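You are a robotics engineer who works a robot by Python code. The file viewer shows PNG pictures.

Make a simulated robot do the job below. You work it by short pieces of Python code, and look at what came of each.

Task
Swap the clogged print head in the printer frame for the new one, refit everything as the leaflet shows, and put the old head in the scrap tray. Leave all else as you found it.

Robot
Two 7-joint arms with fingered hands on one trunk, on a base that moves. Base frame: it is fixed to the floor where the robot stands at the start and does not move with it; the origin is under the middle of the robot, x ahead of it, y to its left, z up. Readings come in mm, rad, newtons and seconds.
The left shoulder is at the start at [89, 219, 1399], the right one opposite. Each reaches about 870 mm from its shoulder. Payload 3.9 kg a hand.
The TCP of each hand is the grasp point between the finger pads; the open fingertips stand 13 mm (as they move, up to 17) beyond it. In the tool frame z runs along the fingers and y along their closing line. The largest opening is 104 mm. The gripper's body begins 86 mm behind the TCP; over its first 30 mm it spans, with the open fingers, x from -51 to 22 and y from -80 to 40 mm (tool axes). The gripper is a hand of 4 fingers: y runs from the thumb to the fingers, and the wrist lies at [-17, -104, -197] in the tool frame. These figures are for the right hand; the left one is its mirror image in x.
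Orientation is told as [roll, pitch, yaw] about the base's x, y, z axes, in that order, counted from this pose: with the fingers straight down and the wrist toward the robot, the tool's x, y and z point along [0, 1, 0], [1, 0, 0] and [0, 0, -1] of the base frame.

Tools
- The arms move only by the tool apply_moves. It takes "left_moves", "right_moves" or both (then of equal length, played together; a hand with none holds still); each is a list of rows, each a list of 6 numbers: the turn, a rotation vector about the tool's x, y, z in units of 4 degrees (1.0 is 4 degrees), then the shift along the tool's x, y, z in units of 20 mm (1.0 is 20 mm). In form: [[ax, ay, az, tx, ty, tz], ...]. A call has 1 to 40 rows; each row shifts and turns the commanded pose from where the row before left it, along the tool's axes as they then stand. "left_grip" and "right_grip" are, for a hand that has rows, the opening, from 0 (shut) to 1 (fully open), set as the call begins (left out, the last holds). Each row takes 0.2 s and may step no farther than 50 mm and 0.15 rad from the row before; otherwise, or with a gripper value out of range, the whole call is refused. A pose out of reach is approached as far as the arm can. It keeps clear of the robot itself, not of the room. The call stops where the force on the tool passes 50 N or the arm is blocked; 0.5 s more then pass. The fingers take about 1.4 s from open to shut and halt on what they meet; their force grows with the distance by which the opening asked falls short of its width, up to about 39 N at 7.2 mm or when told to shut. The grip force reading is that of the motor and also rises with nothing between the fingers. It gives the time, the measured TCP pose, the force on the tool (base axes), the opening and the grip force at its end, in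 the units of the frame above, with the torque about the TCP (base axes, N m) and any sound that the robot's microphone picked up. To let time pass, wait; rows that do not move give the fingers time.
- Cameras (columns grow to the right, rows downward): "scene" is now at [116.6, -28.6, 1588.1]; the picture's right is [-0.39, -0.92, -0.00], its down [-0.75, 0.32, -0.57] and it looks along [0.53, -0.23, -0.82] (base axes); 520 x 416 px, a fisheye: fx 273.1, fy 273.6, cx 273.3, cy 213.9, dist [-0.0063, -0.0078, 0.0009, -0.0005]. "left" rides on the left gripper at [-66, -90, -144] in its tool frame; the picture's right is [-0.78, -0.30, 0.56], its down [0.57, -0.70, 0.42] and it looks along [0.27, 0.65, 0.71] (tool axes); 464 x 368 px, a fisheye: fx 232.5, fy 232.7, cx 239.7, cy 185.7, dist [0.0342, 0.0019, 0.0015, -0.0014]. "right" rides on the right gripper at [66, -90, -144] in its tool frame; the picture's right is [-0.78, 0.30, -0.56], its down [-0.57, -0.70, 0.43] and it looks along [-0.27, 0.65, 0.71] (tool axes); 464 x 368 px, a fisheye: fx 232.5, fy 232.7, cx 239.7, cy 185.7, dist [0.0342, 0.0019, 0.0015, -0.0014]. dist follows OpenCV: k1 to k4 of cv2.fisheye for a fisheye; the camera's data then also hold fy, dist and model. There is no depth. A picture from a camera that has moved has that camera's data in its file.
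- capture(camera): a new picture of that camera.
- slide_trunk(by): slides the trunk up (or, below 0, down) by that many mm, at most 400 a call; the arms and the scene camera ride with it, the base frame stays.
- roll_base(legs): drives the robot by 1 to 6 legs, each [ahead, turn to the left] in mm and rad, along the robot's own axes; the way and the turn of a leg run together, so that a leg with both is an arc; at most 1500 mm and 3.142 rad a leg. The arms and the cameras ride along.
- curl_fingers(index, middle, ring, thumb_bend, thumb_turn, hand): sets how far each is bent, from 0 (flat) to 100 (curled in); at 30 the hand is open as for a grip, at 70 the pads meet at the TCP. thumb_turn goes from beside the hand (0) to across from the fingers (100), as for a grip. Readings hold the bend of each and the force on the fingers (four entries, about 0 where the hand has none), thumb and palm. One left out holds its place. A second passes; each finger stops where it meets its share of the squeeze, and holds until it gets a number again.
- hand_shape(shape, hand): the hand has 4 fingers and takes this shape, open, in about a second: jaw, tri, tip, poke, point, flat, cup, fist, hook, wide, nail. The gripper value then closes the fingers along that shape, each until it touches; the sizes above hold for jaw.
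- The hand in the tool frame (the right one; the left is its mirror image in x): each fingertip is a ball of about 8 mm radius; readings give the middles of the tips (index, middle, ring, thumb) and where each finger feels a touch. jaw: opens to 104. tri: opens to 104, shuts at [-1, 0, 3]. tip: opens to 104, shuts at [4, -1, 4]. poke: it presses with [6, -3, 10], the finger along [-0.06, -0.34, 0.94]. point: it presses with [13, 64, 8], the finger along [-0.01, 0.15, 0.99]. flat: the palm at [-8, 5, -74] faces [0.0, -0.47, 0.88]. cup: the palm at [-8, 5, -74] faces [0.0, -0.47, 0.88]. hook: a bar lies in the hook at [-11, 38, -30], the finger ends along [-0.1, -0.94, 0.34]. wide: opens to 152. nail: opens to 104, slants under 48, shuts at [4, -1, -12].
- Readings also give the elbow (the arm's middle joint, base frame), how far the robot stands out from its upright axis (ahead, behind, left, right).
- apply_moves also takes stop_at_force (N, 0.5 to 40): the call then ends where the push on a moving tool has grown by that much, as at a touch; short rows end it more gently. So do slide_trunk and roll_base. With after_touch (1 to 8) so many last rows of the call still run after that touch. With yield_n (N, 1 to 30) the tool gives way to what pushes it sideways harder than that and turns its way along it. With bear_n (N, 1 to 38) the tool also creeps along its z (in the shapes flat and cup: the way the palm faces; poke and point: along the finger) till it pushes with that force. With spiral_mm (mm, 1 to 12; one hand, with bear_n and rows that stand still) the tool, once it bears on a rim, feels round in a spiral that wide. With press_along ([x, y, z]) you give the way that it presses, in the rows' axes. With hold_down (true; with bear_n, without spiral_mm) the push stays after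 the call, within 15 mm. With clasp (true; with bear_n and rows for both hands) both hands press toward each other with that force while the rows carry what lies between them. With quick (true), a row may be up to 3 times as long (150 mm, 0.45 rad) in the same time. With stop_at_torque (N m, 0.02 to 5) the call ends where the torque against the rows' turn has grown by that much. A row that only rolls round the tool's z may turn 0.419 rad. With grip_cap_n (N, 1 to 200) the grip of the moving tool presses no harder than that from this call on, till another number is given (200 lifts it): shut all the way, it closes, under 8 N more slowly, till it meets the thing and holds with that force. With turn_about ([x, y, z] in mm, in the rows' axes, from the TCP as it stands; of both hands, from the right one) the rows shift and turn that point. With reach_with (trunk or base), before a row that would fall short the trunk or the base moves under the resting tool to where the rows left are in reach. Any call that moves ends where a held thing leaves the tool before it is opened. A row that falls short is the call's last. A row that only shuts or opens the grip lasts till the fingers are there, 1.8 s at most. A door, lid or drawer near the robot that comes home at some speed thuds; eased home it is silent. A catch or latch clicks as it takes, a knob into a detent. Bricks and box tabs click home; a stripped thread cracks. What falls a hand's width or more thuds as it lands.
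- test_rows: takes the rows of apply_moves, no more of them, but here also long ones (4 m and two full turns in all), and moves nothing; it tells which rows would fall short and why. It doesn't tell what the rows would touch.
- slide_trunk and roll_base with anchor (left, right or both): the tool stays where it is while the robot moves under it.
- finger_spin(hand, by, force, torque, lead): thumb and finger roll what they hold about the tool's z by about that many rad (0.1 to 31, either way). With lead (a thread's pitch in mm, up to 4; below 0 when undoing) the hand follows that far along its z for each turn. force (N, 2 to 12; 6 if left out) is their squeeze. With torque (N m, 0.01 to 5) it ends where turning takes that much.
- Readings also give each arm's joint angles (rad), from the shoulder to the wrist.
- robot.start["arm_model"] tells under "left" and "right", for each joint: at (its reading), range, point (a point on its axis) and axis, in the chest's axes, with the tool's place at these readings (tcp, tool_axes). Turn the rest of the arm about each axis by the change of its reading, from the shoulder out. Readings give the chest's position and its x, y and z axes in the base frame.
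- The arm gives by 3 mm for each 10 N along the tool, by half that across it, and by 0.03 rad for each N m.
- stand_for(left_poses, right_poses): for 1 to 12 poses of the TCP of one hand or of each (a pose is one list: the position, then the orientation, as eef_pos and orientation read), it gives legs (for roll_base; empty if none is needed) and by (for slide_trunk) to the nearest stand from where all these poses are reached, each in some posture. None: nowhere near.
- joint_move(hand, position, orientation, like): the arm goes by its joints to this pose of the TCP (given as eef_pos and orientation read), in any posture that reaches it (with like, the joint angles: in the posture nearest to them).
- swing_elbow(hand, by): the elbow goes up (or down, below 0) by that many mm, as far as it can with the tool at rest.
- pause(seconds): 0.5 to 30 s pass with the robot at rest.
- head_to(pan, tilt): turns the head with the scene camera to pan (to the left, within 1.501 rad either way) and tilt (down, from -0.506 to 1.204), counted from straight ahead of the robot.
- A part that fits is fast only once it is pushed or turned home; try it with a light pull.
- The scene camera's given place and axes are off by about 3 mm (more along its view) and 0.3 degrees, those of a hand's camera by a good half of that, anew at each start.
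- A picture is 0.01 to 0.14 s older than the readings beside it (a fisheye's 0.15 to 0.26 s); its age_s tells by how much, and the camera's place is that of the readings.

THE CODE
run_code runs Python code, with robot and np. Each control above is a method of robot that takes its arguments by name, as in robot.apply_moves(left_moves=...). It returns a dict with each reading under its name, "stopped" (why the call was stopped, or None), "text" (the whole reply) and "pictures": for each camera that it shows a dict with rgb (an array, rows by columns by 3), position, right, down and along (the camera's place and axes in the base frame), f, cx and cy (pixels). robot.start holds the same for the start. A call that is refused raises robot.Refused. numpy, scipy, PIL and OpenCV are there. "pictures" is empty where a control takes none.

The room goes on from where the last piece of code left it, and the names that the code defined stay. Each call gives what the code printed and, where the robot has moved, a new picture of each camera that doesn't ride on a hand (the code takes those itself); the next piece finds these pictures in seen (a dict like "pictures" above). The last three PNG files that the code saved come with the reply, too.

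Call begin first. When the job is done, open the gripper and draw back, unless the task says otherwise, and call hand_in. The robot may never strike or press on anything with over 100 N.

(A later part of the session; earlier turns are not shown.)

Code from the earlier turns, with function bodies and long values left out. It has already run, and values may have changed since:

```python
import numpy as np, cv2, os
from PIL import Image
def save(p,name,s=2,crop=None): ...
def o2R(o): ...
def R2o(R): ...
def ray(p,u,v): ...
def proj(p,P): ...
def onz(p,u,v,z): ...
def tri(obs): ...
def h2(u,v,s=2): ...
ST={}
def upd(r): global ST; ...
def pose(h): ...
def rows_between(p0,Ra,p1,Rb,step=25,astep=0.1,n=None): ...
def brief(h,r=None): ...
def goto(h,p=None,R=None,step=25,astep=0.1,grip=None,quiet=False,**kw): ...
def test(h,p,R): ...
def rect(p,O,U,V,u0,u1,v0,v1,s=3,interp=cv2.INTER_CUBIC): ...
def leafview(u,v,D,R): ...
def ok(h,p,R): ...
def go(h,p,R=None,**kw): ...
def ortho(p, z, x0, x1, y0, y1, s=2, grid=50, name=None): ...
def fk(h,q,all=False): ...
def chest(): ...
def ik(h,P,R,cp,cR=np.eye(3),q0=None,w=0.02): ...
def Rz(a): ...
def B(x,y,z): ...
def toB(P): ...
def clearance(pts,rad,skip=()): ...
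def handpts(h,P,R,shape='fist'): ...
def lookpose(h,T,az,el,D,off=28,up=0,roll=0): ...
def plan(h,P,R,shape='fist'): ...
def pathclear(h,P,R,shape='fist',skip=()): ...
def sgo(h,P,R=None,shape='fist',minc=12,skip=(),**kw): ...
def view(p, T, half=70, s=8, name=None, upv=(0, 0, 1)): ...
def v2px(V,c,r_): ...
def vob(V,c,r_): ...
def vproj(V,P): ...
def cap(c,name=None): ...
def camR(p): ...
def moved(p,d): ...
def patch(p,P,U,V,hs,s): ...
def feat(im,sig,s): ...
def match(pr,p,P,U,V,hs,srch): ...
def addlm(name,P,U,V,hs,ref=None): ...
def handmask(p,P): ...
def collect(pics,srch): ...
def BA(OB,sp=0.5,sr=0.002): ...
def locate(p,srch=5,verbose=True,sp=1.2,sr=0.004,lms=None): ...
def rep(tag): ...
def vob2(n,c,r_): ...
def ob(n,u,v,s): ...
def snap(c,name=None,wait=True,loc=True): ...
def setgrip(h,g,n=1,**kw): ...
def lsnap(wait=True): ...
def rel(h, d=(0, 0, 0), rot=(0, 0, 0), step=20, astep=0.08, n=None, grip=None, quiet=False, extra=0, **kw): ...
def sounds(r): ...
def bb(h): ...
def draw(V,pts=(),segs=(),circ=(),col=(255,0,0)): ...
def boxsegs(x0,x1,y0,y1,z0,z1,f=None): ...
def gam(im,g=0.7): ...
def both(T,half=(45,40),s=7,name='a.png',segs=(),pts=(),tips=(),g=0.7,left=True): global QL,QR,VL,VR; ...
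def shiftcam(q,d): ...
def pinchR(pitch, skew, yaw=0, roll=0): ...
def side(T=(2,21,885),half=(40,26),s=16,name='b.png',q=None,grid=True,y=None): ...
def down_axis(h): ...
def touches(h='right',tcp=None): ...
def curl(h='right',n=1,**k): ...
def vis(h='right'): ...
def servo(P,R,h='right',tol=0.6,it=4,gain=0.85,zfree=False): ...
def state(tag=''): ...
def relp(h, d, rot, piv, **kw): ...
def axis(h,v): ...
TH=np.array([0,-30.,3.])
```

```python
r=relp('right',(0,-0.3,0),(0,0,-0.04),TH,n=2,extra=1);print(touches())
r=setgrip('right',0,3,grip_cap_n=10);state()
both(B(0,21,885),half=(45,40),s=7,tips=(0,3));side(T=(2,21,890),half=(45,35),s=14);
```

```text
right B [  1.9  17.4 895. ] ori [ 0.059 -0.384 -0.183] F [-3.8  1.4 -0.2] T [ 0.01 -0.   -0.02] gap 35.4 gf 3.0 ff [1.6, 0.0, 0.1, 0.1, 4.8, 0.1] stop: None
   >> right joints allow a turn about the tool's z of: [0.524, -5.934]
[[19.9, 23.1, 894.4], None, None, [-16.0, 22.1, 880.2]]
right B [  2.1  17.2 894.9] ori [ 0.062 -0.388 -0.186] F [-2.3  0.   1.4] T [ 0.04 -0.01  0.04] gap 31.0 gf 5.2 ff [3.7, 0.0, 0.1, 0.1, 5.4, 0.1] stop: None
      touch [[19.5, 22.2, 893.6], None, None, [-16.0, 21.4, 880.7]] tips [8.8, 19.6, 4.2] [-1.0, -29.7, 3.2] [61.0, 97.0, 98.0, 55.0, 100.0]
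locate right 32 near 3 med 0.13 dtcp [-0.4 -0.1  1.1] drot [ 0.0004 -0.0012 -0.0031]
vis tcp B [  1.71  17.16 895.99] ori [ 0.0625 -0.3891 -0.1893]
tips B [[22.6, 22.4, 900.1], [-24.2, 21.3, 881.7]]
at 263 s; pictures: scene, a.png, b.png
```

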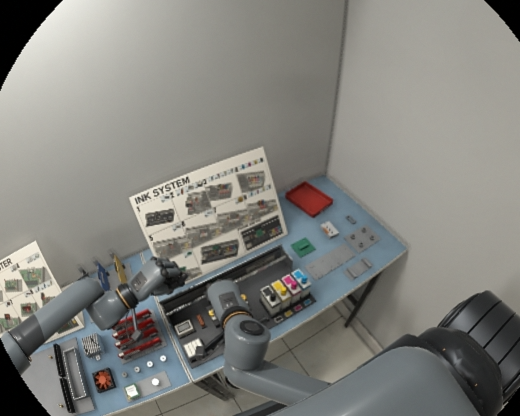

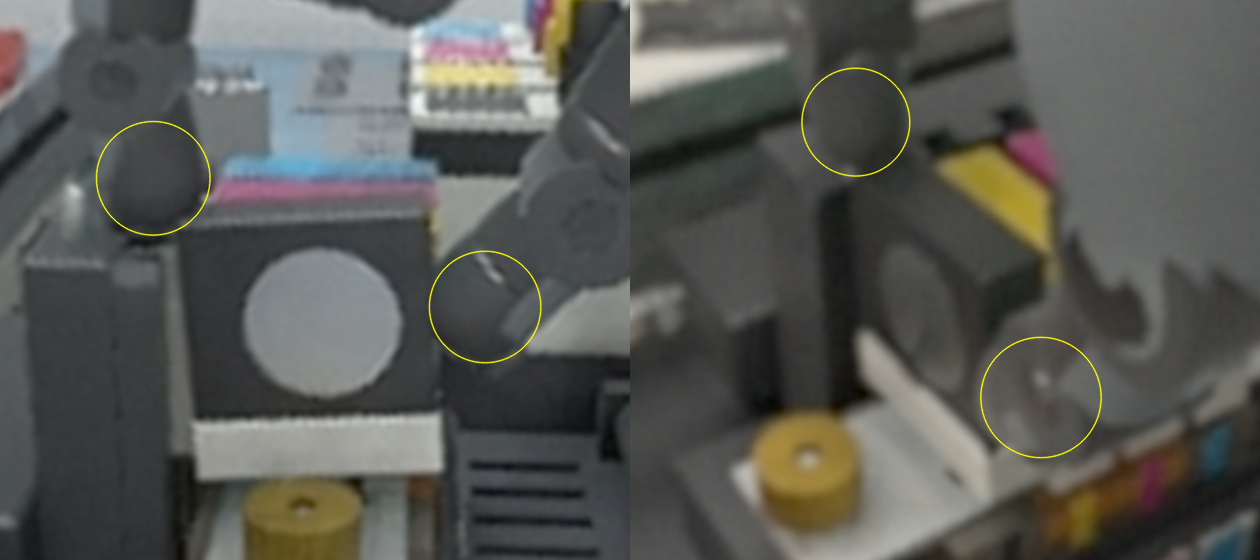

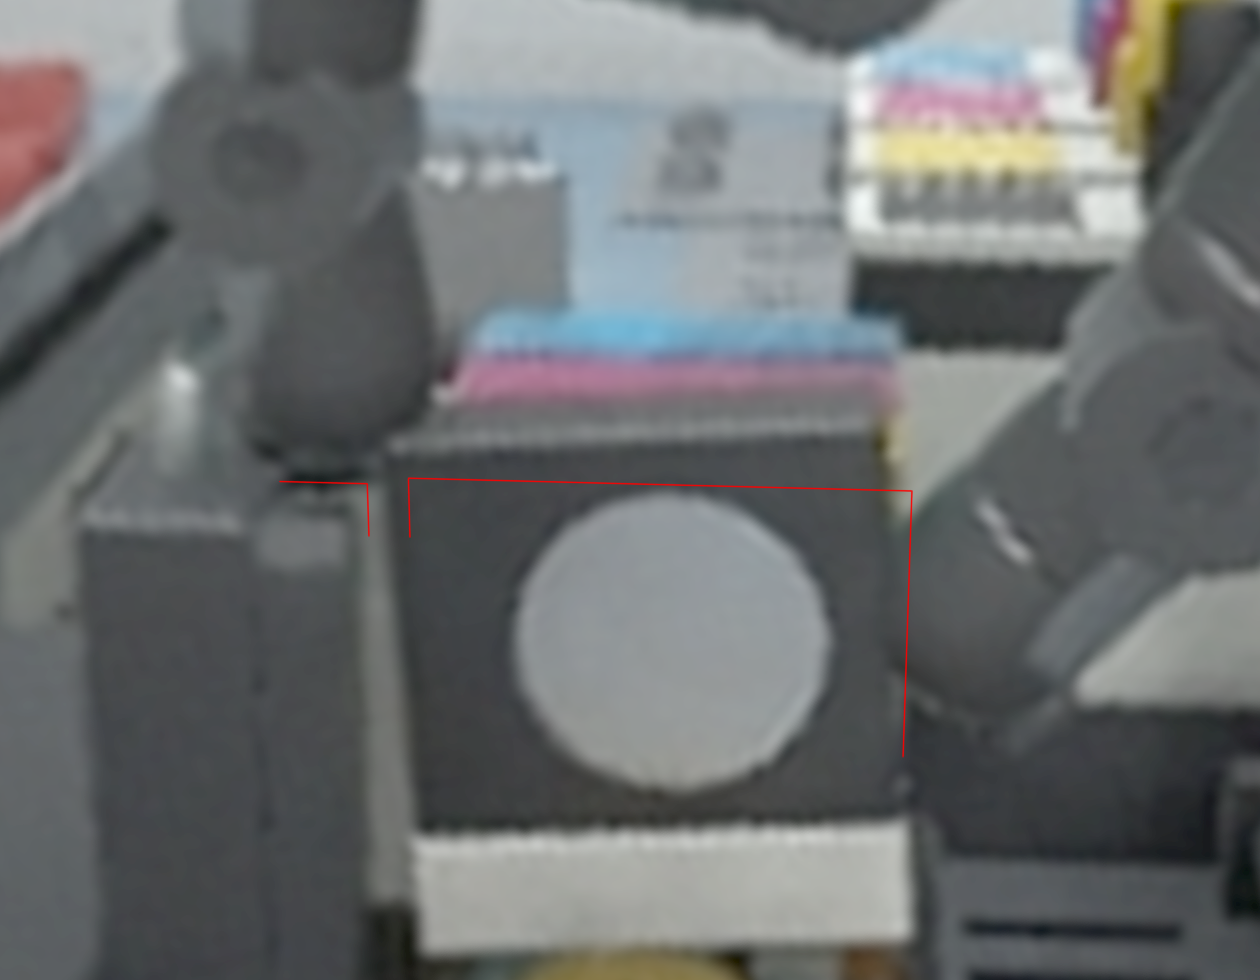

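```python
rel('right',(-1.3,0,0.5),quiet=True);state()
rel('right',(-0.5,0,3),n=2,quiet=True);state()
q1=lsnap(False);V1=side(T=(2,21,890),half=(40,35),s=8,grid=False,q=q1)
upd(robot.pause(seconds=10));state()
q2=lsnap(False);V2=side(T=(2,21,890),half=(40,35),s=8,grid=False,q=q2)
Image.fromarray(np.hstack([V1['im'],V2['im']])).save('b.png')
```

```text
right B [  1.4  17.  895.3] ori [ 0.063 -0.387 -0.185] F [-1.7  1.   0.5] T [-0.   -0.04  0.05] gap 30.2 gf 5.1 ff [4.0, 0.0, 0.0, 0.0, 4.5, 0.0] stop: None
      touch [[19.7, 21.9, 893.7], None, None, [-17.1, 21.6, 881.1]] tips [8.8, 19.6, 4.2] [-0.1, -29.7, 3.3] [60.0, 97.0, 98.0, 56.0, 100.0]
right B [  1.2  16.  898.2] ori [ 0.059 -0.382 -0.187] F [-4.5  0.6  0. ] T [-0.01  0.04  0.02] gap 29.6 gf 4.8 ff [1.4, 0.0, 0.1, 0.0, 4.8, 0.0] stop: None
      touch [[18.6, 20.1, 895.3], None, None, [-16.9, 21.0, 884.2]] tips [7.7, 15.7, 2.9] [0.4, -28.4, 2.7] [64.0, 97.0, 98.0, 58.0, 100.0]
right B [  0.9  16.  898.3] ori [ 0.059 -0.382 -0.187] F [-4.6  1.   0.6] T [0.   0.01 0.02] gap 28.5 gf 5.2 ff [1.2, 0.0, 0.0, 0.0, 5.0, 0.1] stop: None
      touch [[17.5, 22.1, 895.6], None, None, [-17.1, 20.7, 885.1]] tips [7.5, 16.8, 4.3] [0.1, -26.9, 3.1] [64.0, 97.0, 98.0, 59.0, 100.0]
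at 275 s; pictures: scene, b.png
```

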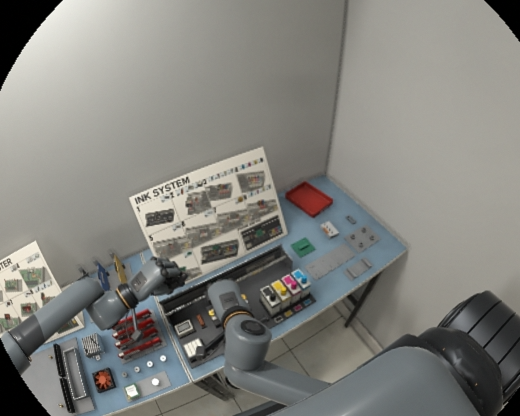

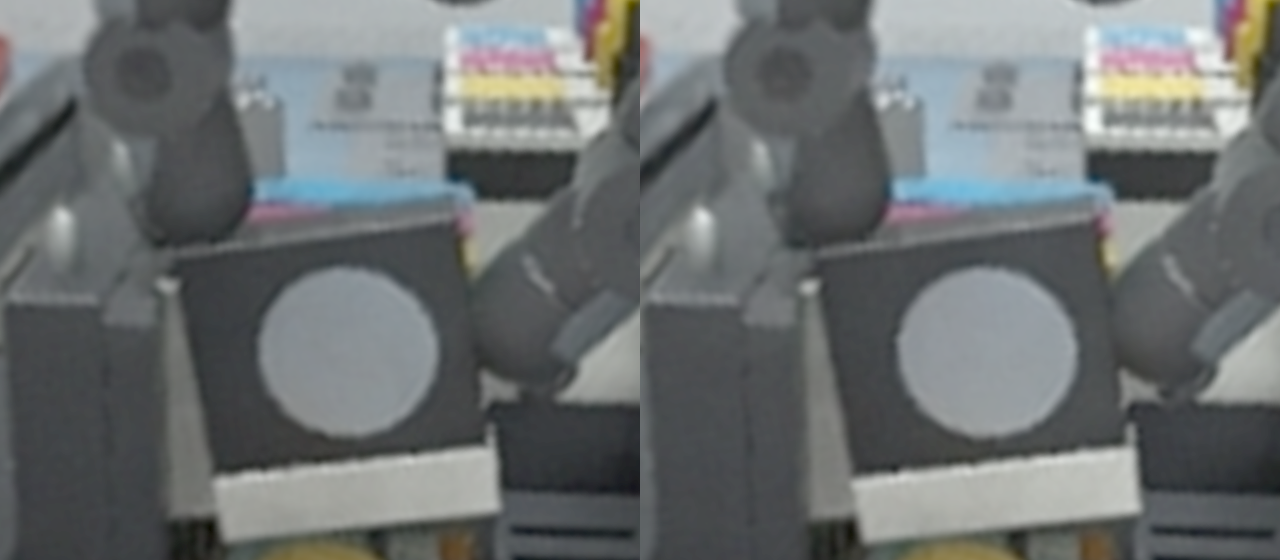

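```python
r=curl(index=59);state()
r=relp('right',(0,0,-4),(0,0,0),TH,n=4,extra=1,bear_n=4,press_along=axis('right',(1,0,0)));print(touches())
both(B(0,21,885),half=(45,40),s=7,tips=(0,3));side(T=(2,21,890),half=(45,35),s=14);
```

```text
right B [  2.5  16.1 897.6] ori [ 0.059 -0.384 -0.186] F [-1.9 -0.5  0.6] T [0.   0.04 0.  ] gap 37.3 gf 0.7 ff [0.0, 0.1, 0.0, 0.0, 1.3, 0.0] stop: None
      touch [None, None, None, [-16.1, 20.3, 882.4]] tips [8.7, 21.9, 4.3] [0.0, -30.4, 3.3] [59.0, 97.0, 98.0, 56.0, 100.0]
right B [  2.   16.2 895.9] ori [ 0.059 -0.384 -0.186] F [-1.9 -0.2  2.7] T [-0.    0.06  0.  ] gap 37.3 gf 1.0 ff [0.0, 0.0, 0.1, 0.0, 2.5, 0.0] stop: None
   >> right joints allow a turn about the tool's z of: [0.524, -5.934]
[None, None, None, [-15.8, 21.0, 880.9]]
locate right 33 near 4 med 0.13 dtcp [-0.2 -0.8 -0.3] drot [ 0.001  -0.002  -0.0035]
vis tcp B [  1.82  15.49 895.61] ori [ 0.0623 -0.3859 -0.189 ]
tips B [[24.8, 20.2, 900.4], [-24.6, 20.7, 881.1]]
at 279 s; pictures: scene, a.png, b.png
```

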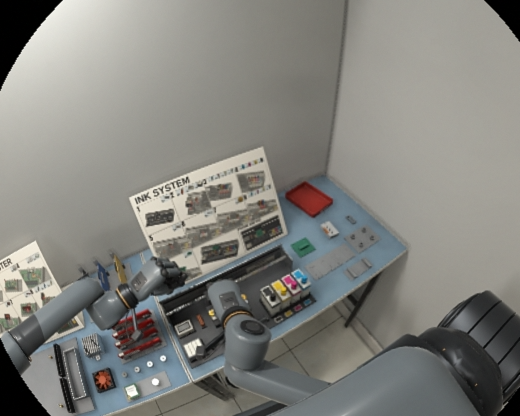

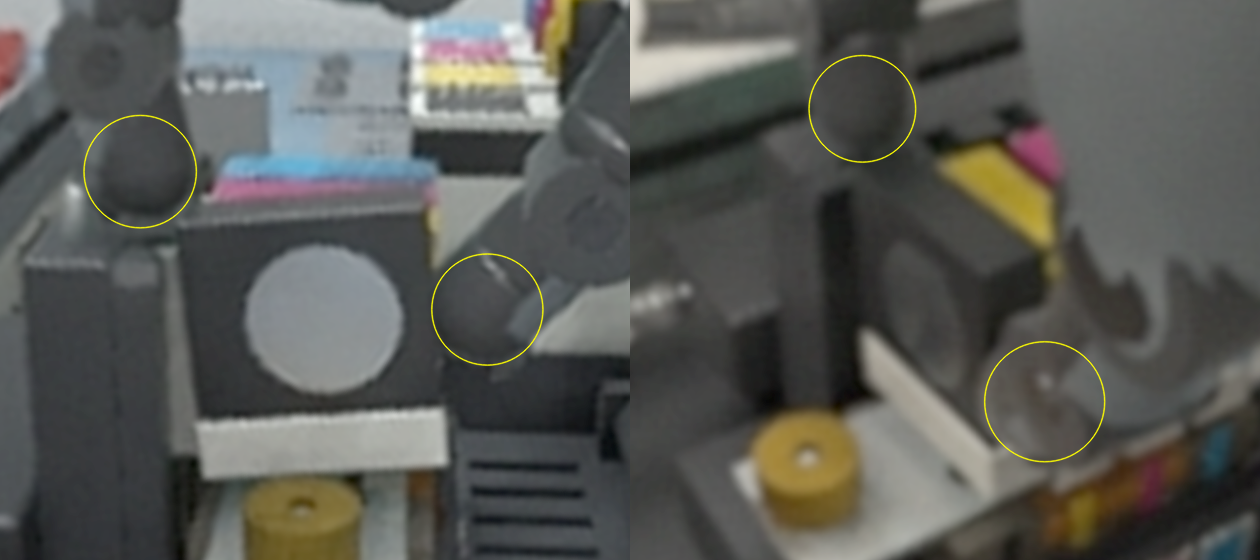

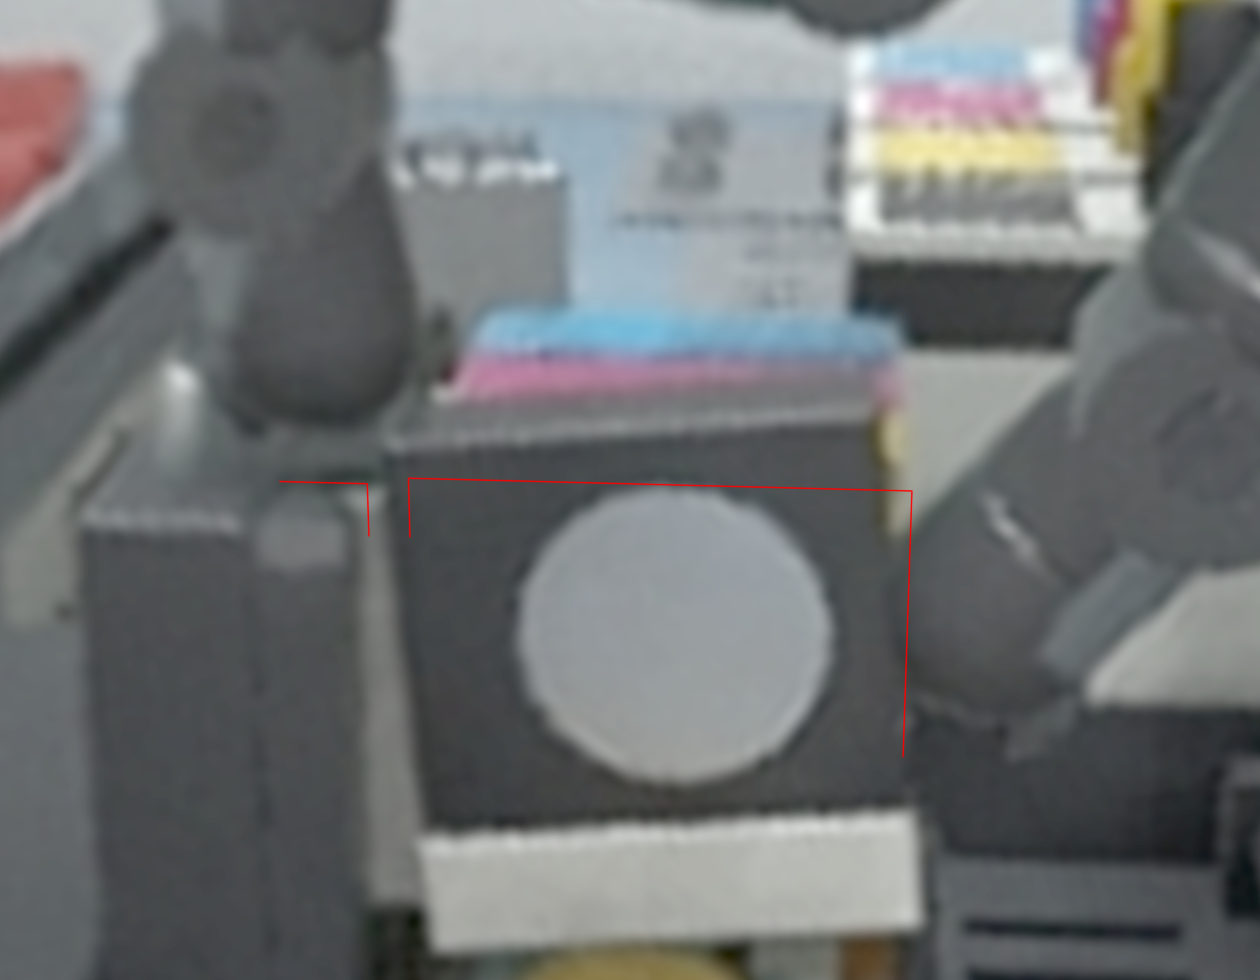

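```python
r=relp('right',(0.3,0.3,0.8),(0,0.085,0),TH,n=4,extra=2);print(touches())
both(B(0,21,885),half=(45,40),s=7,tips=(0,3));side(T=(2,21,890),half=(45,35),s=14);
```

```text
right B [  3.8  17.1 894.3] ori [ 0.047 -0.299 -0.181] F [-4.  -1.   2.7] T [ 0.   -0.07  0.02] gap 37.1 gf 3.8 ff [5.8, 0.0, 0.0, 0.0, 1.5, 0.0] stop: None
   >> right joints allow a turn about the tool's z of: [0.524, -5.934]
[[29.7, 21.6, 894.3], None, None, [-15.6, 22.2, 881.1]]
locate right 34 near 1 med 0.12 dtcp [-0.1 -0.4  0. ] drot [ 0.0001 -0.0002 -0.0036]
vis tcp B [  3.53  16.87 894.15] ori [ 0.0471 -0.2981 -0.1846]
tips B [[26.7, 22.7, 898.2], [-24.1, 22.2, 882.1]]
at 281 s; pictures: scene, a.png, b.png
```

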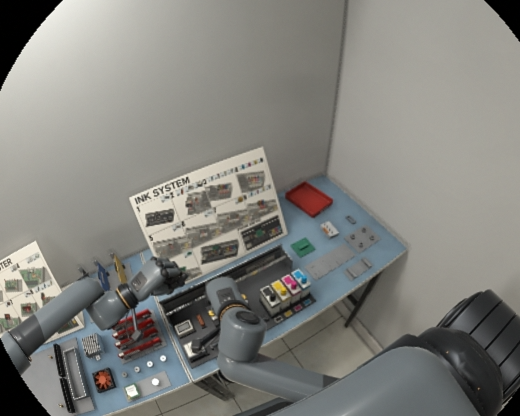

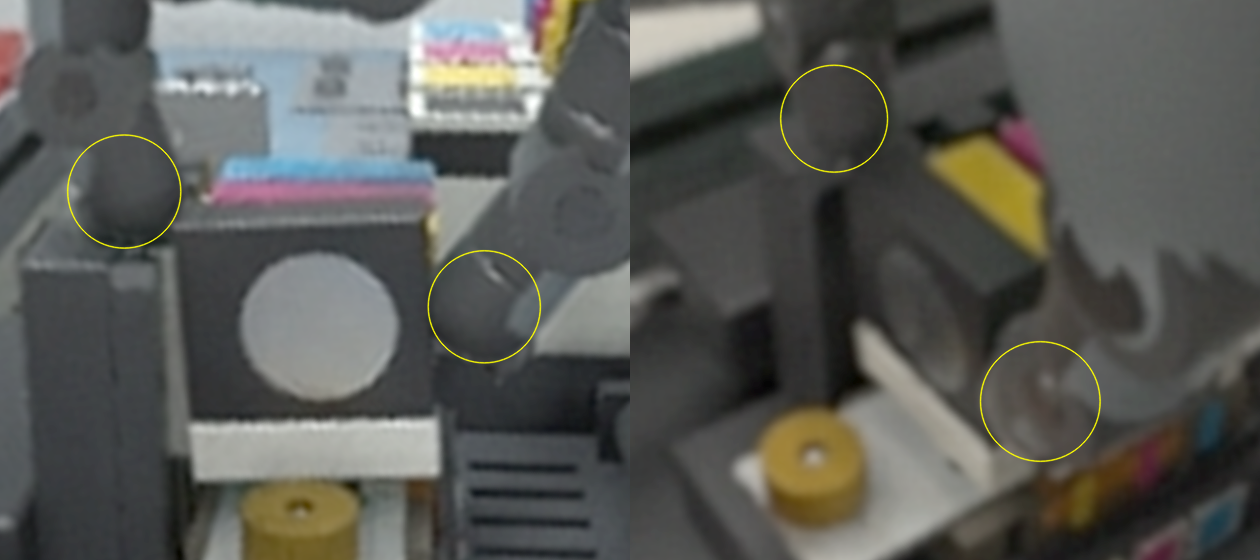

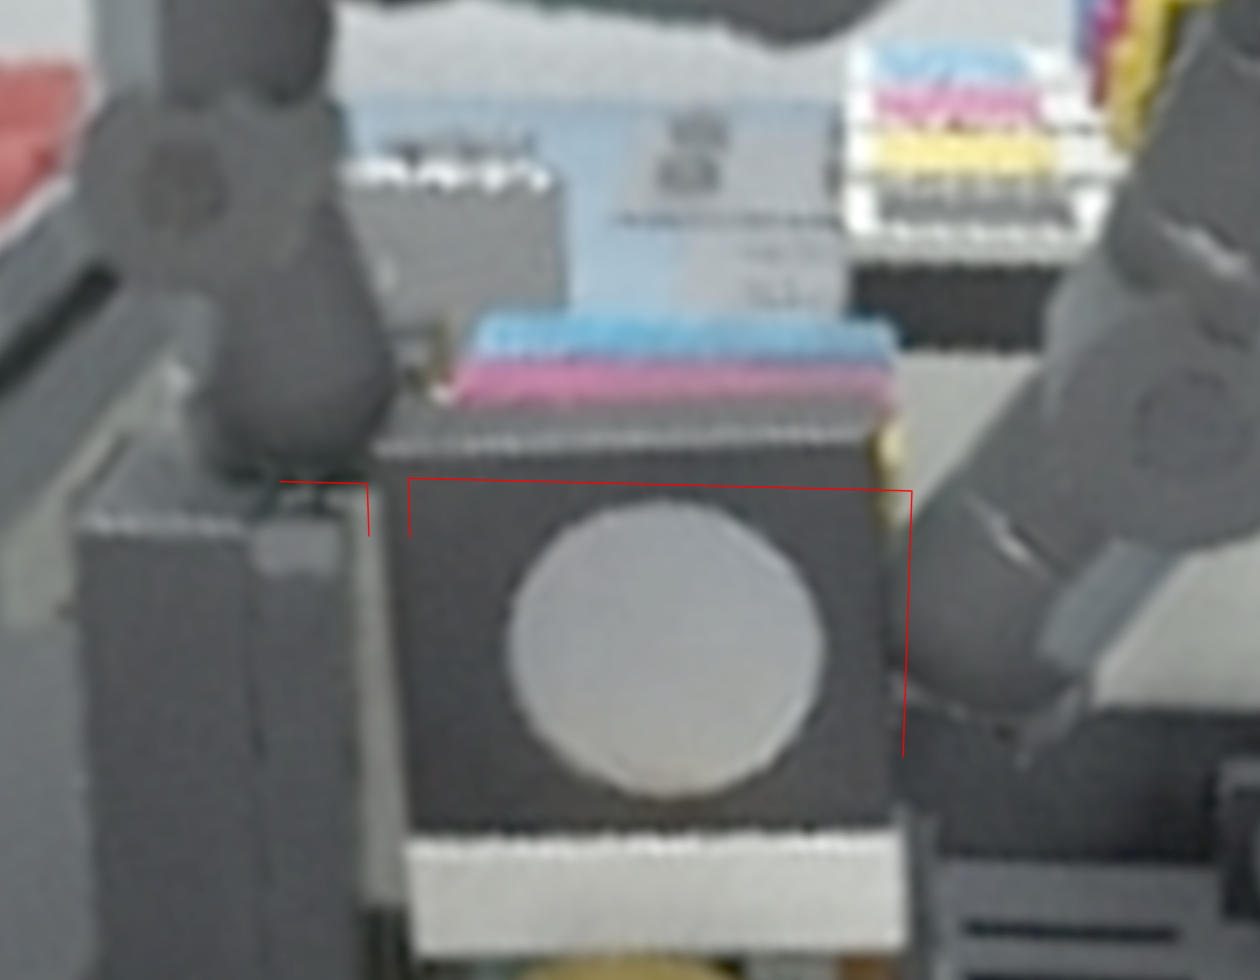

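```python
r=setgrip('right',0,3,grip_cap_n=10);state()
both(B(0,21,885),half=(45,40),s=7,tips=(0,3));side(T=(2,21,890),half=(45,35),s=14);
```

```text
right B [  3.6  17.5 894.7] ori [ 0.047 -0.298 -0.181] F [-4.2  0.3  4.4] T [ 0.02 -0.06  0.02] gap 33.2 gf 10.0 ff [10.1, 0.0, 0.0, 0.1, 10.5, 0.0] stop: None
      touch [[24.0, 22.6, 892.8], None, None, [-16.6, 21.5, 883.2]] tips [8.9, 19.1, 4.0] [-1.1, -28.2, 3.4] [61.0, 100.0, 100.0, 57.0, 100.0]
locate right 34 near 1 med 0.12 dtcp [-0.2 -2.  -0.2] drot [-0.0005 -0.0009 -0.0046]
vis tcp B [  3.15  15.52 894.46] ori [ 0.0466 -0.2989 -0.1855]
tips B [[23.8, 20.9, 896.7], [-22.5, 19.4, 882.9]]
at 283 s; pictures: scene, a.png, b.png
```

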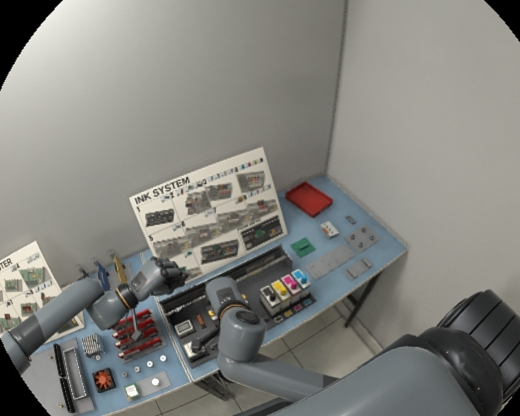

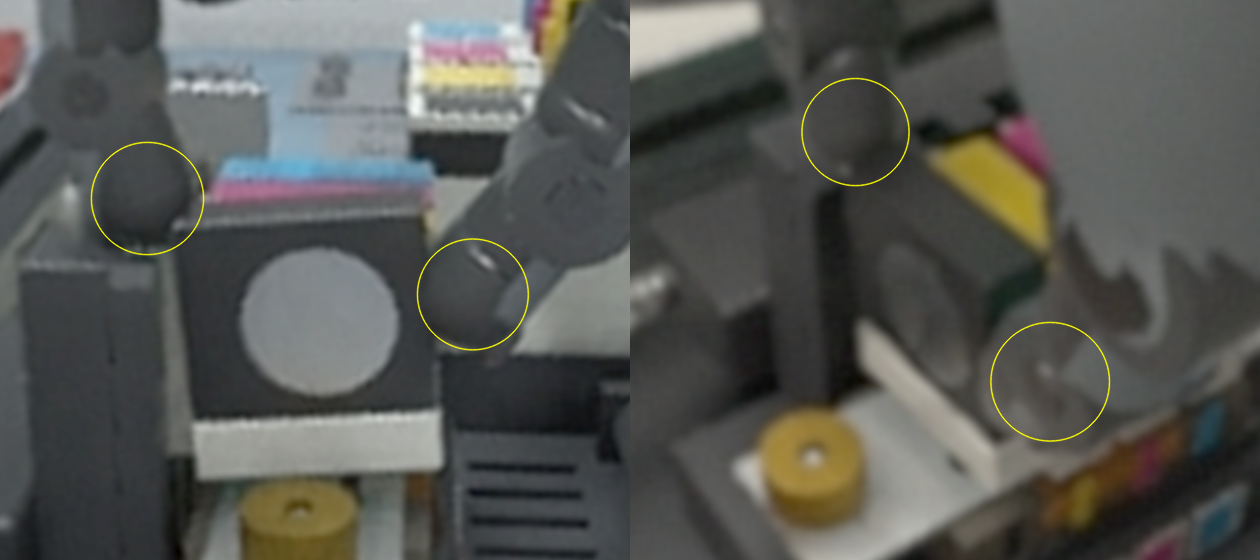

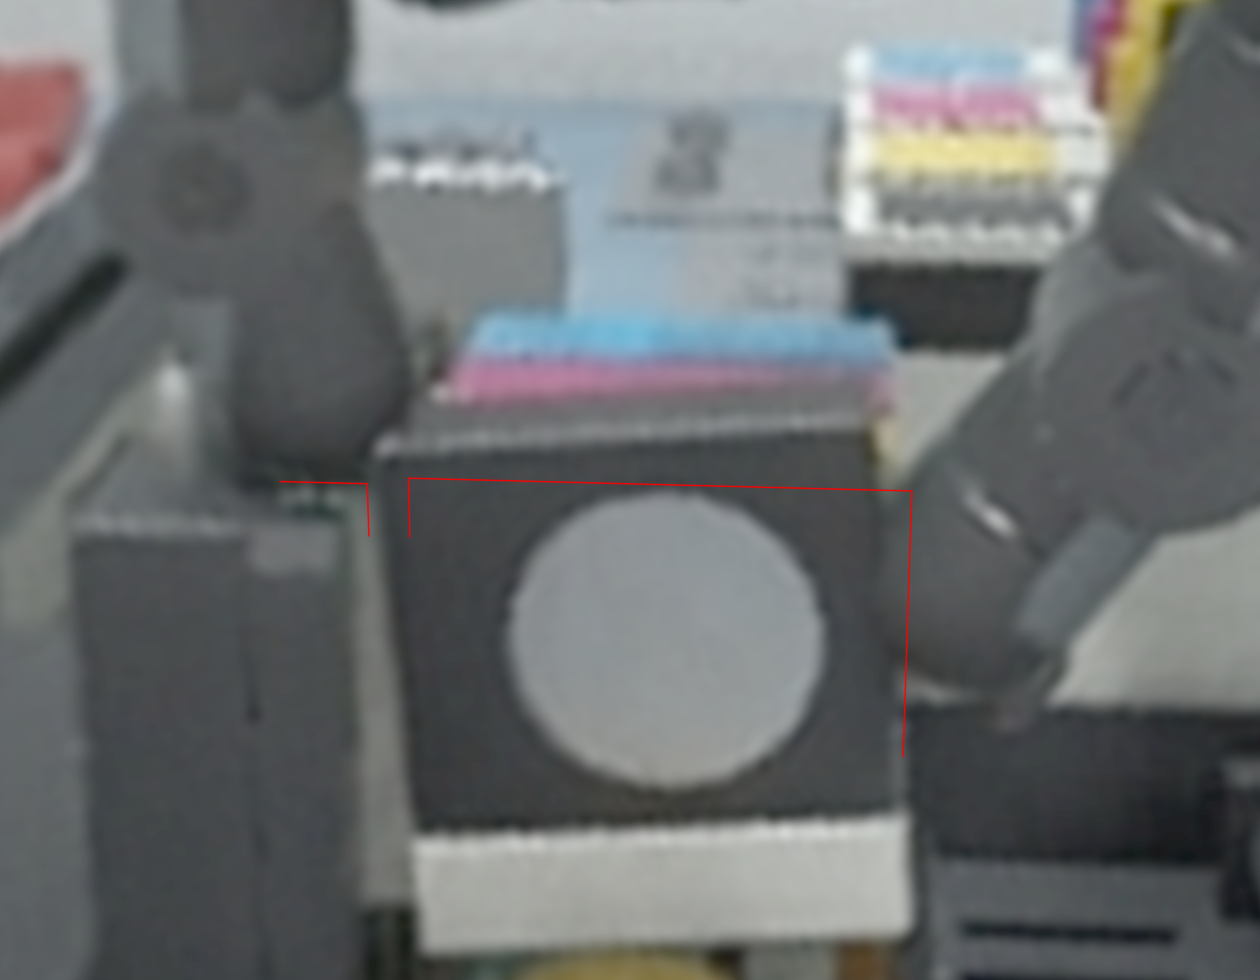

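```python
rel('right',(-2,0,1),quiet=True);state()
rel('right',(-1.5,0,1.5),quiet=True);state()
both(B(0,21,885),half=(45,40),s=7,tips=(0,3));side(T=(2,21,890),half=(45,35),s=14);
```

```text
right B [  2.3  15.9 893.9] ori [ 0.046 -0.299 -0.179] F [-1.8  0.7  2.8] T [ 0.04 -0.05  0.03] gap 33.2 gf 5.3 ff [5.9, 0.0, 0.0, 0.0, 5.2, 0.0] stop: None
      touch [[22.8, 21.6, 892.4], None, None, [-16.8, 20.2, 881.8]] tips [8.6, 21.8, 3.8] [-0.5, -28.4, 3.2] [60.0, 98.0, 99.0, 57.0, 100.0]
right B [  2.4  16.8 894.8] ori [ 0.044 -0.297 -0.18 ] F [1.3 0.1 1.2] T [ 0.02 -0.01  0.  ] gap 32.8 gf 4.6 ff [4.7, 0.1, 0.0, 0.0, 4.0, 0.0] stop: None
      touch [[22.3, 22.0, 893.1], None, None, [-14.9, 21.7, 883.3]] tips [8.7, 22.6, 4.9] [0.0, -26.1, 3.1] [59.0, 97.0, 99.0, 58.0, 100.0]
locate right 35 near 2 med 0.15 dtcp [-1.1 -0.5  0.8] drot [-0.0003 -0.0015 -0.0033]
vis tcp B [  1.3   16.41 895.63] ori [ 0.0438 -0.2985 -0.1833]
tips B [[25.5, 21.0, 898.0], [-22.3, 20.9, 885.0]]
at 286 s; pictures: scene, a.png, b.png
```

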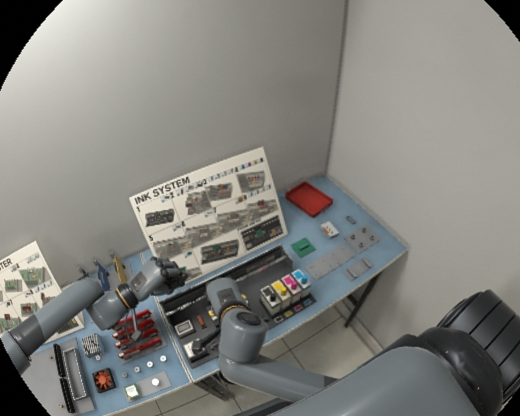

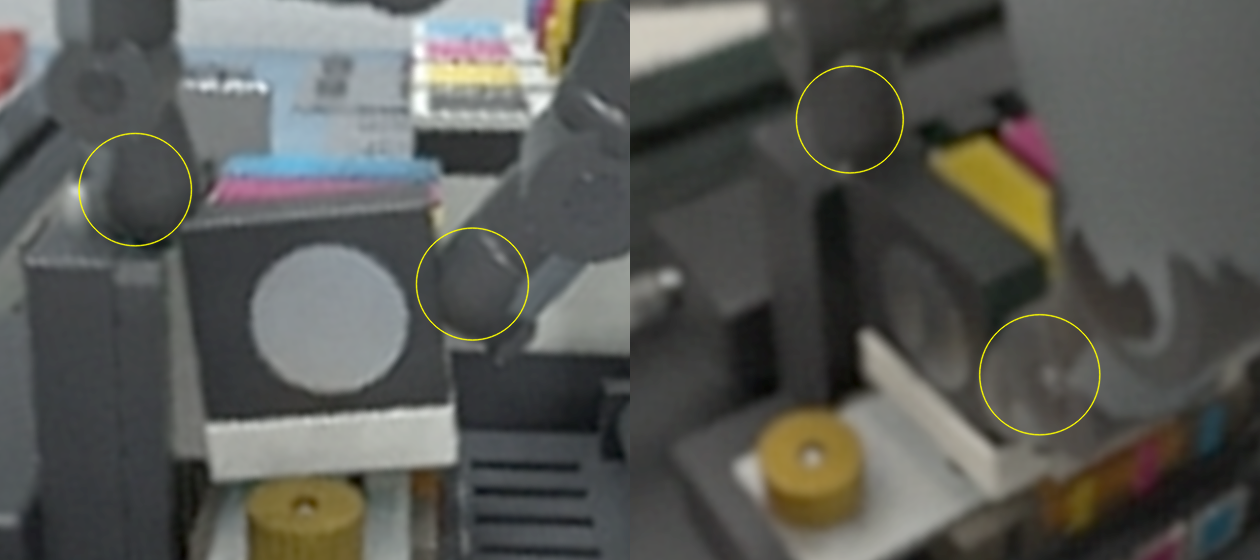

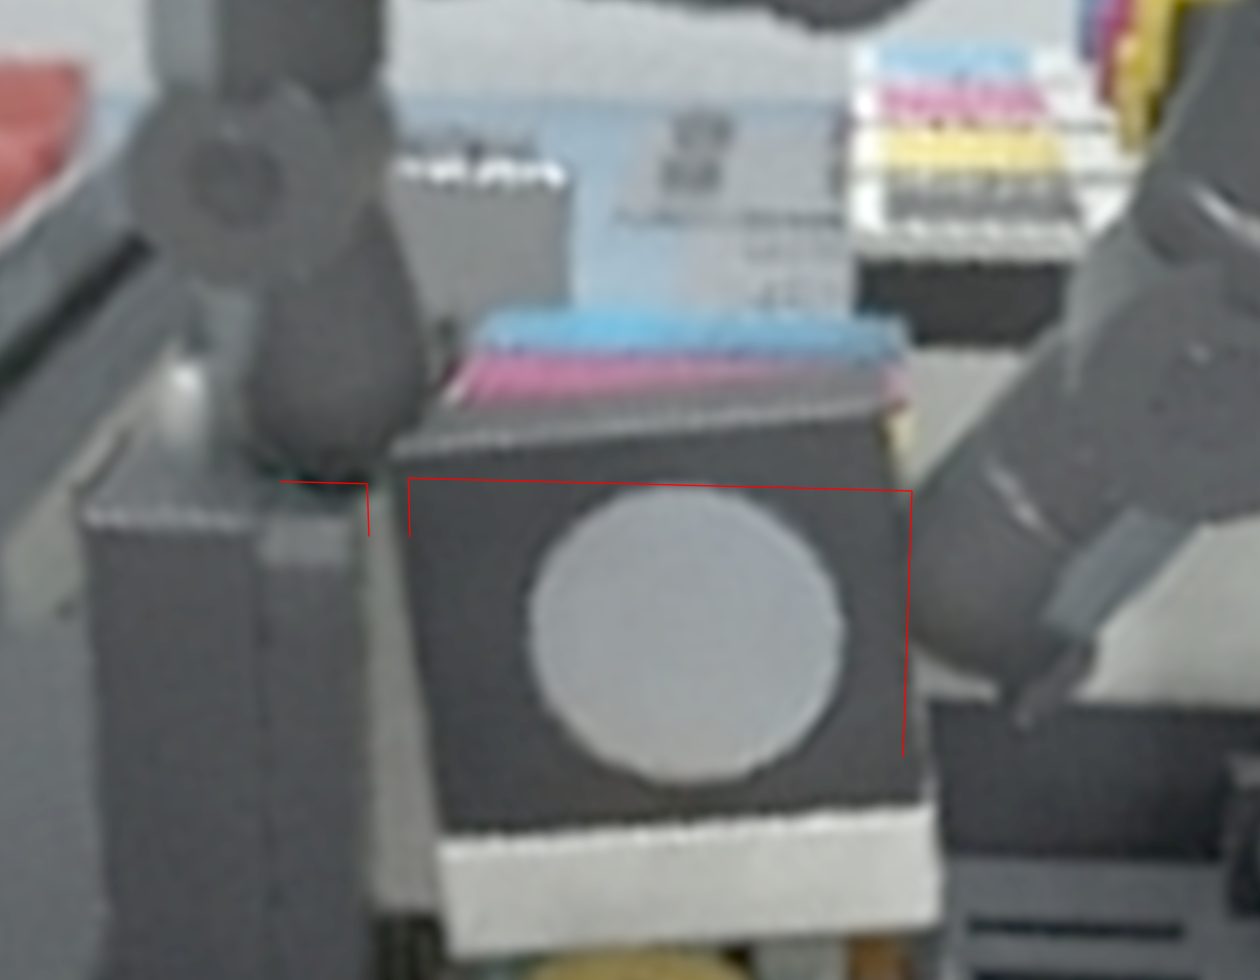

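```python
rel('right',(0,0,5),n=3,quiet=True);state()
q1=lsnap(False);V1=side(T=(2,21,890),half=(40,35),s=8,grid=False,q=q1)
upd(robot.pause(seconds=10));state()
q2=lsnap(False);V2=side(T=(2,21,890),half=(40,35),s=8,grid=False,q=q2)
Image.fromarray(np.hstack([V1['im'],V2['im']])).save('b.png')
```

```text
right B [ -0.7  16.1 900.2] ori [ 0.042 -0.292 -0.181] F [-5.6  0.4  1.1] T [-0.    0.06  0.02] gap 25.9 gf 5.2 ff [1.0, 0.0, 0.0, 0.0, 5.1, 0.0] stop: None
      touch [[17.4, 19.3, 894.0], None, None, [-16.0, 20.2, 888.3]] tips [8.0, 14.9, 2.7] [-0.3, -23.7, 2.9] [65.0, 97.0, 99.0, 60.0, 100.0]
right B [ -0.7  16.2 900.1] ori [ 0.042 -0.292 -0.181] F [-5.9  0.6  0.3] T [0.03 0.07 0.01] gap 25.9 gf 5.1 ff [0.7, 0.0, 0.1, 0.0, 5.3, 0.1] stop: None
      touch [[16.6, 18.3, 893.6], None, None, [-16.1, 20.4, 887.7]] tips [7.8, 15.7, 2.7] [-0.3, -23.7, 2.9] [65.0, 97.0, 99.0, 60.0, 100.0]
at 298 s; pictures: scene, b.png
```

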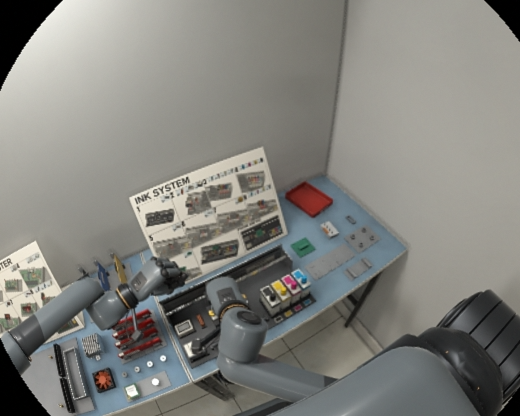

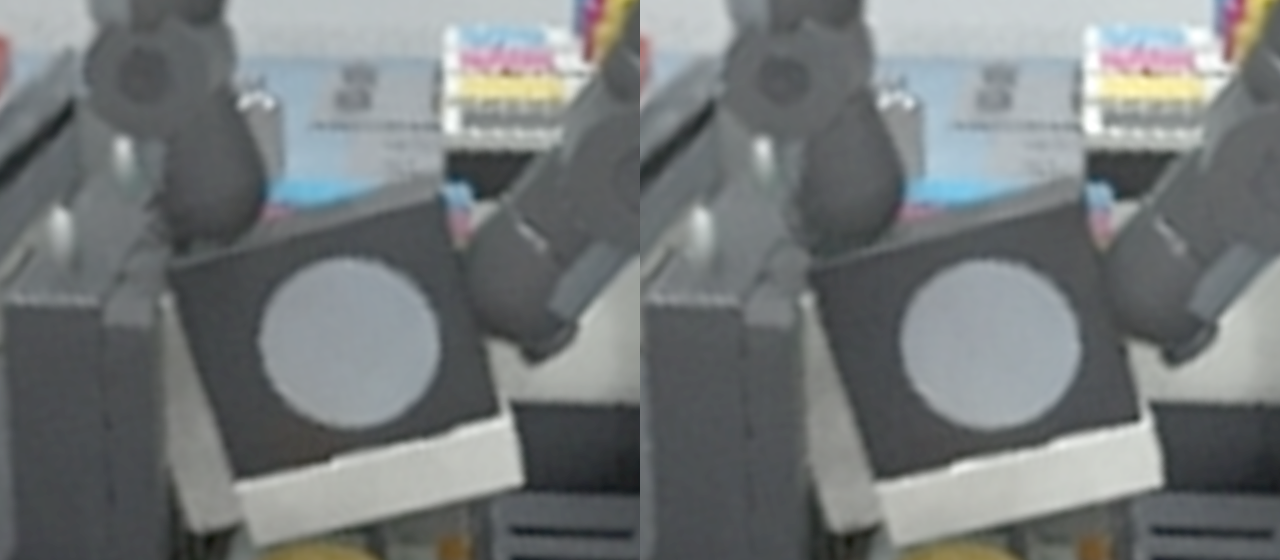

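```python
TH2=np.array([0,-24.,3.])
ims=[]
for i in range(2):
    r=relp('right',(0,0,-4),(0,-0.14,0),TH2,n=4,extra=1);print(touches())
    ims.append(side(T=(2,21,880),half=(40,35),s=8,grid=False,q=lsnap())['im'])
Image.fromarray(np.hstack(ims)).save('b.png')
```

```text
right B [ -2.   16.4 899.9] ori [ 0.06  -0.385 -0.184] F [-3.8  0.3 -0.3] T [-0.    0.06  0.01] gap 25.3 gf 5.1 ff [0.1, 0.0, 0.0, 0.0, 3.8, 0.0] stop: stopped in row 5 (right hand): the held thing left the tool; the commanded pose is now the measured one
   >> right joints allow a turn about the tool's z of: [0.524, -5.934]
   >> stopped in row 5 (right hand): the held thing left the tool; the commanded pose is now the measured one
[None, None, None, [-15.2, 20.7, 886.3]]
right B [ -4.4  18.4 899.5] ori [ 0.064 -0.411 -0.181] F [-5.3  0.1  0.5] T [-0.01  0.04  0.03] gap 23.2 gf 4.6 ff [0.1, 0.0, 0.0, 0.0, 5.1, 0.0] stop: stopped in row 3 (right hand): the held thing left the tool; the commanded pose is now the measured one
   >> right joints allow a turn about the tool's z of: [0.698, -5.585]
   >> stopped in row 3 (right hand): the held thing left the tool; the commanded pose is now the measured one
[None, None, None, [-16.2, 22.2, 885.9]]
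at 301 s; pictures: scene, b.png
```

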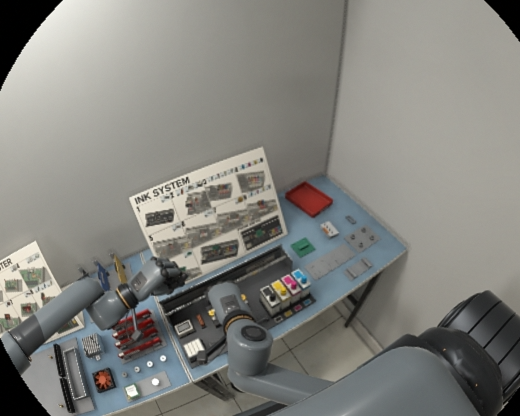

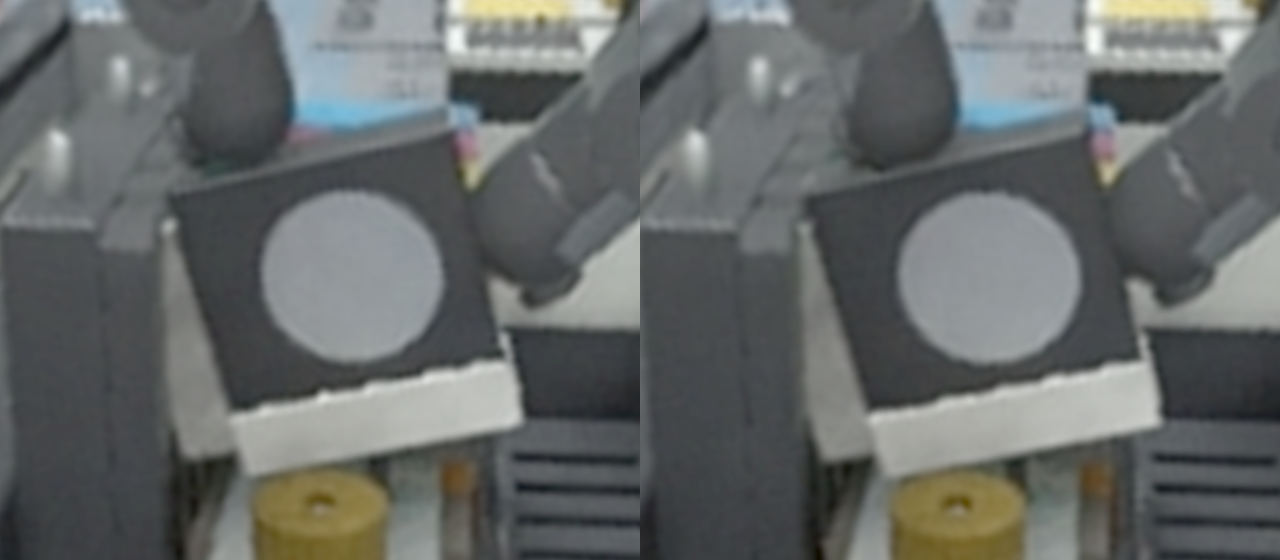

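```python
r=curl(index=65);state()
ims=[]
for i in range(2):
    r=relp('right',(0,0,-4),(0,-0.11,0),TH2,n=4,extra=1,bear_n=3,press_along=axis('right',(1,0,0)));print(touches())
    ims.append(side(T=(2,21,880),half=(40,35),s=8,grid=False,q=lsnap())['im'])
Image.fromarray(np.hstack(ims)).save('b.png')
```

```text
right B [ -4.9  18.2 899.7] ori [ 0.065 -0.411 -0.183] F [-6.6 -0.3  0.3] T [-0.06  0.03  0.  ] gap 22.1 gf 3.2 ff [0.2, 0.0, 0.0, 0.1, 5.5, 0.0] stop: None
      touch [None, None, None, [-17.2, 20.6, 887.1]] tips [7.8, 13.2, 3.6] [-0.5, -22.4, 2.6] [65.0, 97.0, 99.0, 61.0, 100.0]
right B [ -5.6  18.3 898.3] ori [ 0.089 -0.52  -0.19 ] F [-5.6 -0.1  2.1] T [-0.01  0.08  0.06] gap 21.1 gf 2.9 ff [0.0, 0.0, 0.0, 0.0, 6.1, 0.0] stop: None
   >> right joints allow a turn about the tool's z of: [0.698, -2.618]
[None, None, None, [-16.2, 20.6, 884.6]]
right B [ -9.1  16.8 897.1] ori [ 0.115 -0.629 -0.206] F [-7.7  0.4  2. ] T [0.01 0.1  0.  ] gap 19.7 gf 3.5 ff [0.1, 0.0, 0.0, 0.0, 7.3, 0.0] stop: None
   >> right joints allow a turn about the tool's z of: [0.873, -2.793]
[None, None, None, [-16.2, 20.3, 882.9]]
at 306 s; pictures: scene, b.png
```

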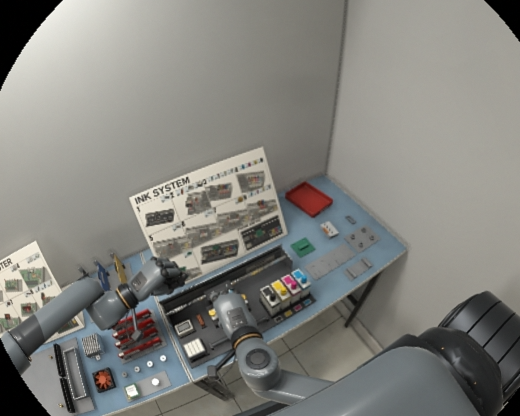

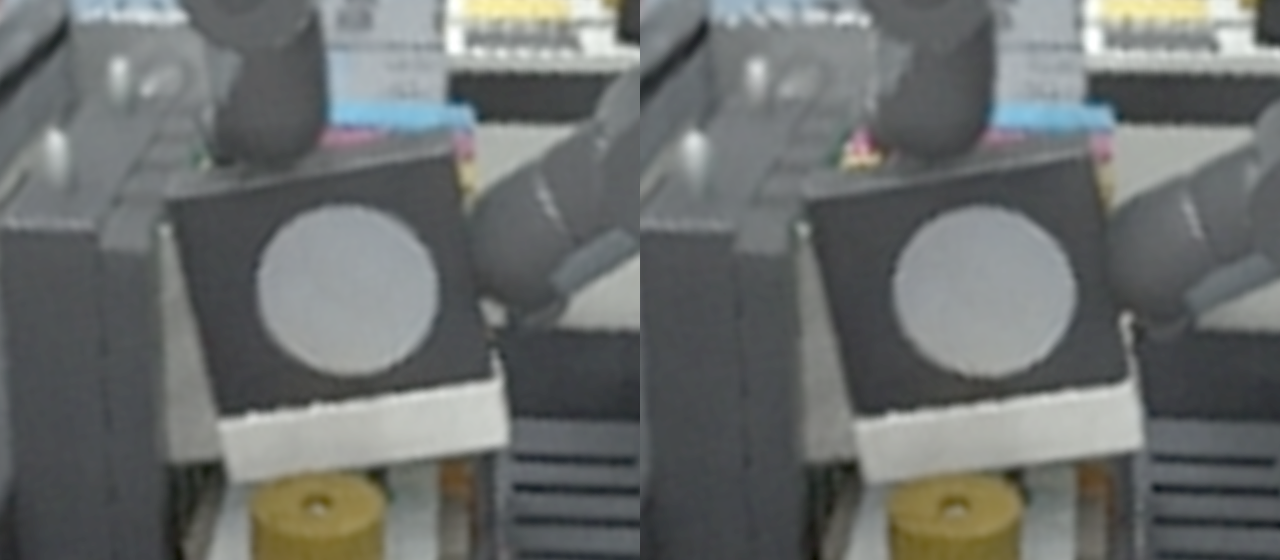

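```python
print(ST['right_bend'],ST['right_fingertips'])
r=curl(index=45);state()
ims=[side(T=(2,21,880),half=(40,35),s=8,grid=False,q=lsnap(False))['im']]
r=rel('right',(0,0,-5),n=4,extra=1,bear_n=3,press_along=axis('right',(1,0,0)));print(touches(),ST['right_fingertips'][3])
ims.append(side(T=(2,21,880),half=(40,35),s=8,grid=False,q=lsnap())['im'])
Image.fromarray(np.hstack(ims)).save('b.png')
```

```text
[66.0, 97.0, 99.0, 61.0, 100.0] [[7.8, 13.2, 3.6], [-11.2, -3.9, -52.4], [-30.2, -6.2, -60.1], [-0.4, -19.9, 2.3]]
right B [ -8.9  17.  897. ] ori [ 0.115 -0.629 -0.206] F [-6.3 -0.5  2. ] T [-0.03  0.09 -0.02] gap 39.0 gf 3.0 ff [0.1, 0.0, 0.1, 0.0, 7.0, 0.0] stop: None
      touch [None, None, None, [-17.5, 19.7, 881.8]] tips [9.8, 32.7, 5.4] [-0.4, -19.9, 2.3] [50.0, 97.0, 99.0, 61.0, 100.0]
right B [-10.9  19.3 892.6] ori [ 0.115 -0.633 -0.207] F [-5.4  0.3  4.8] T [ 0.02  0.1  -0.01] gap 42.7 gf 3.7 ff [0.0, 0.1, 0.0, 0.0, 7.2, 0.0] stop: None
   >> right joints allow a turn about the tool's z of: [0.873, -2.793]
[None, None, None, [-16.8, 22.9, 879.8]] [-0.1, -16.1, 1.8]
at 310 s; pictures: scene, b.png
```

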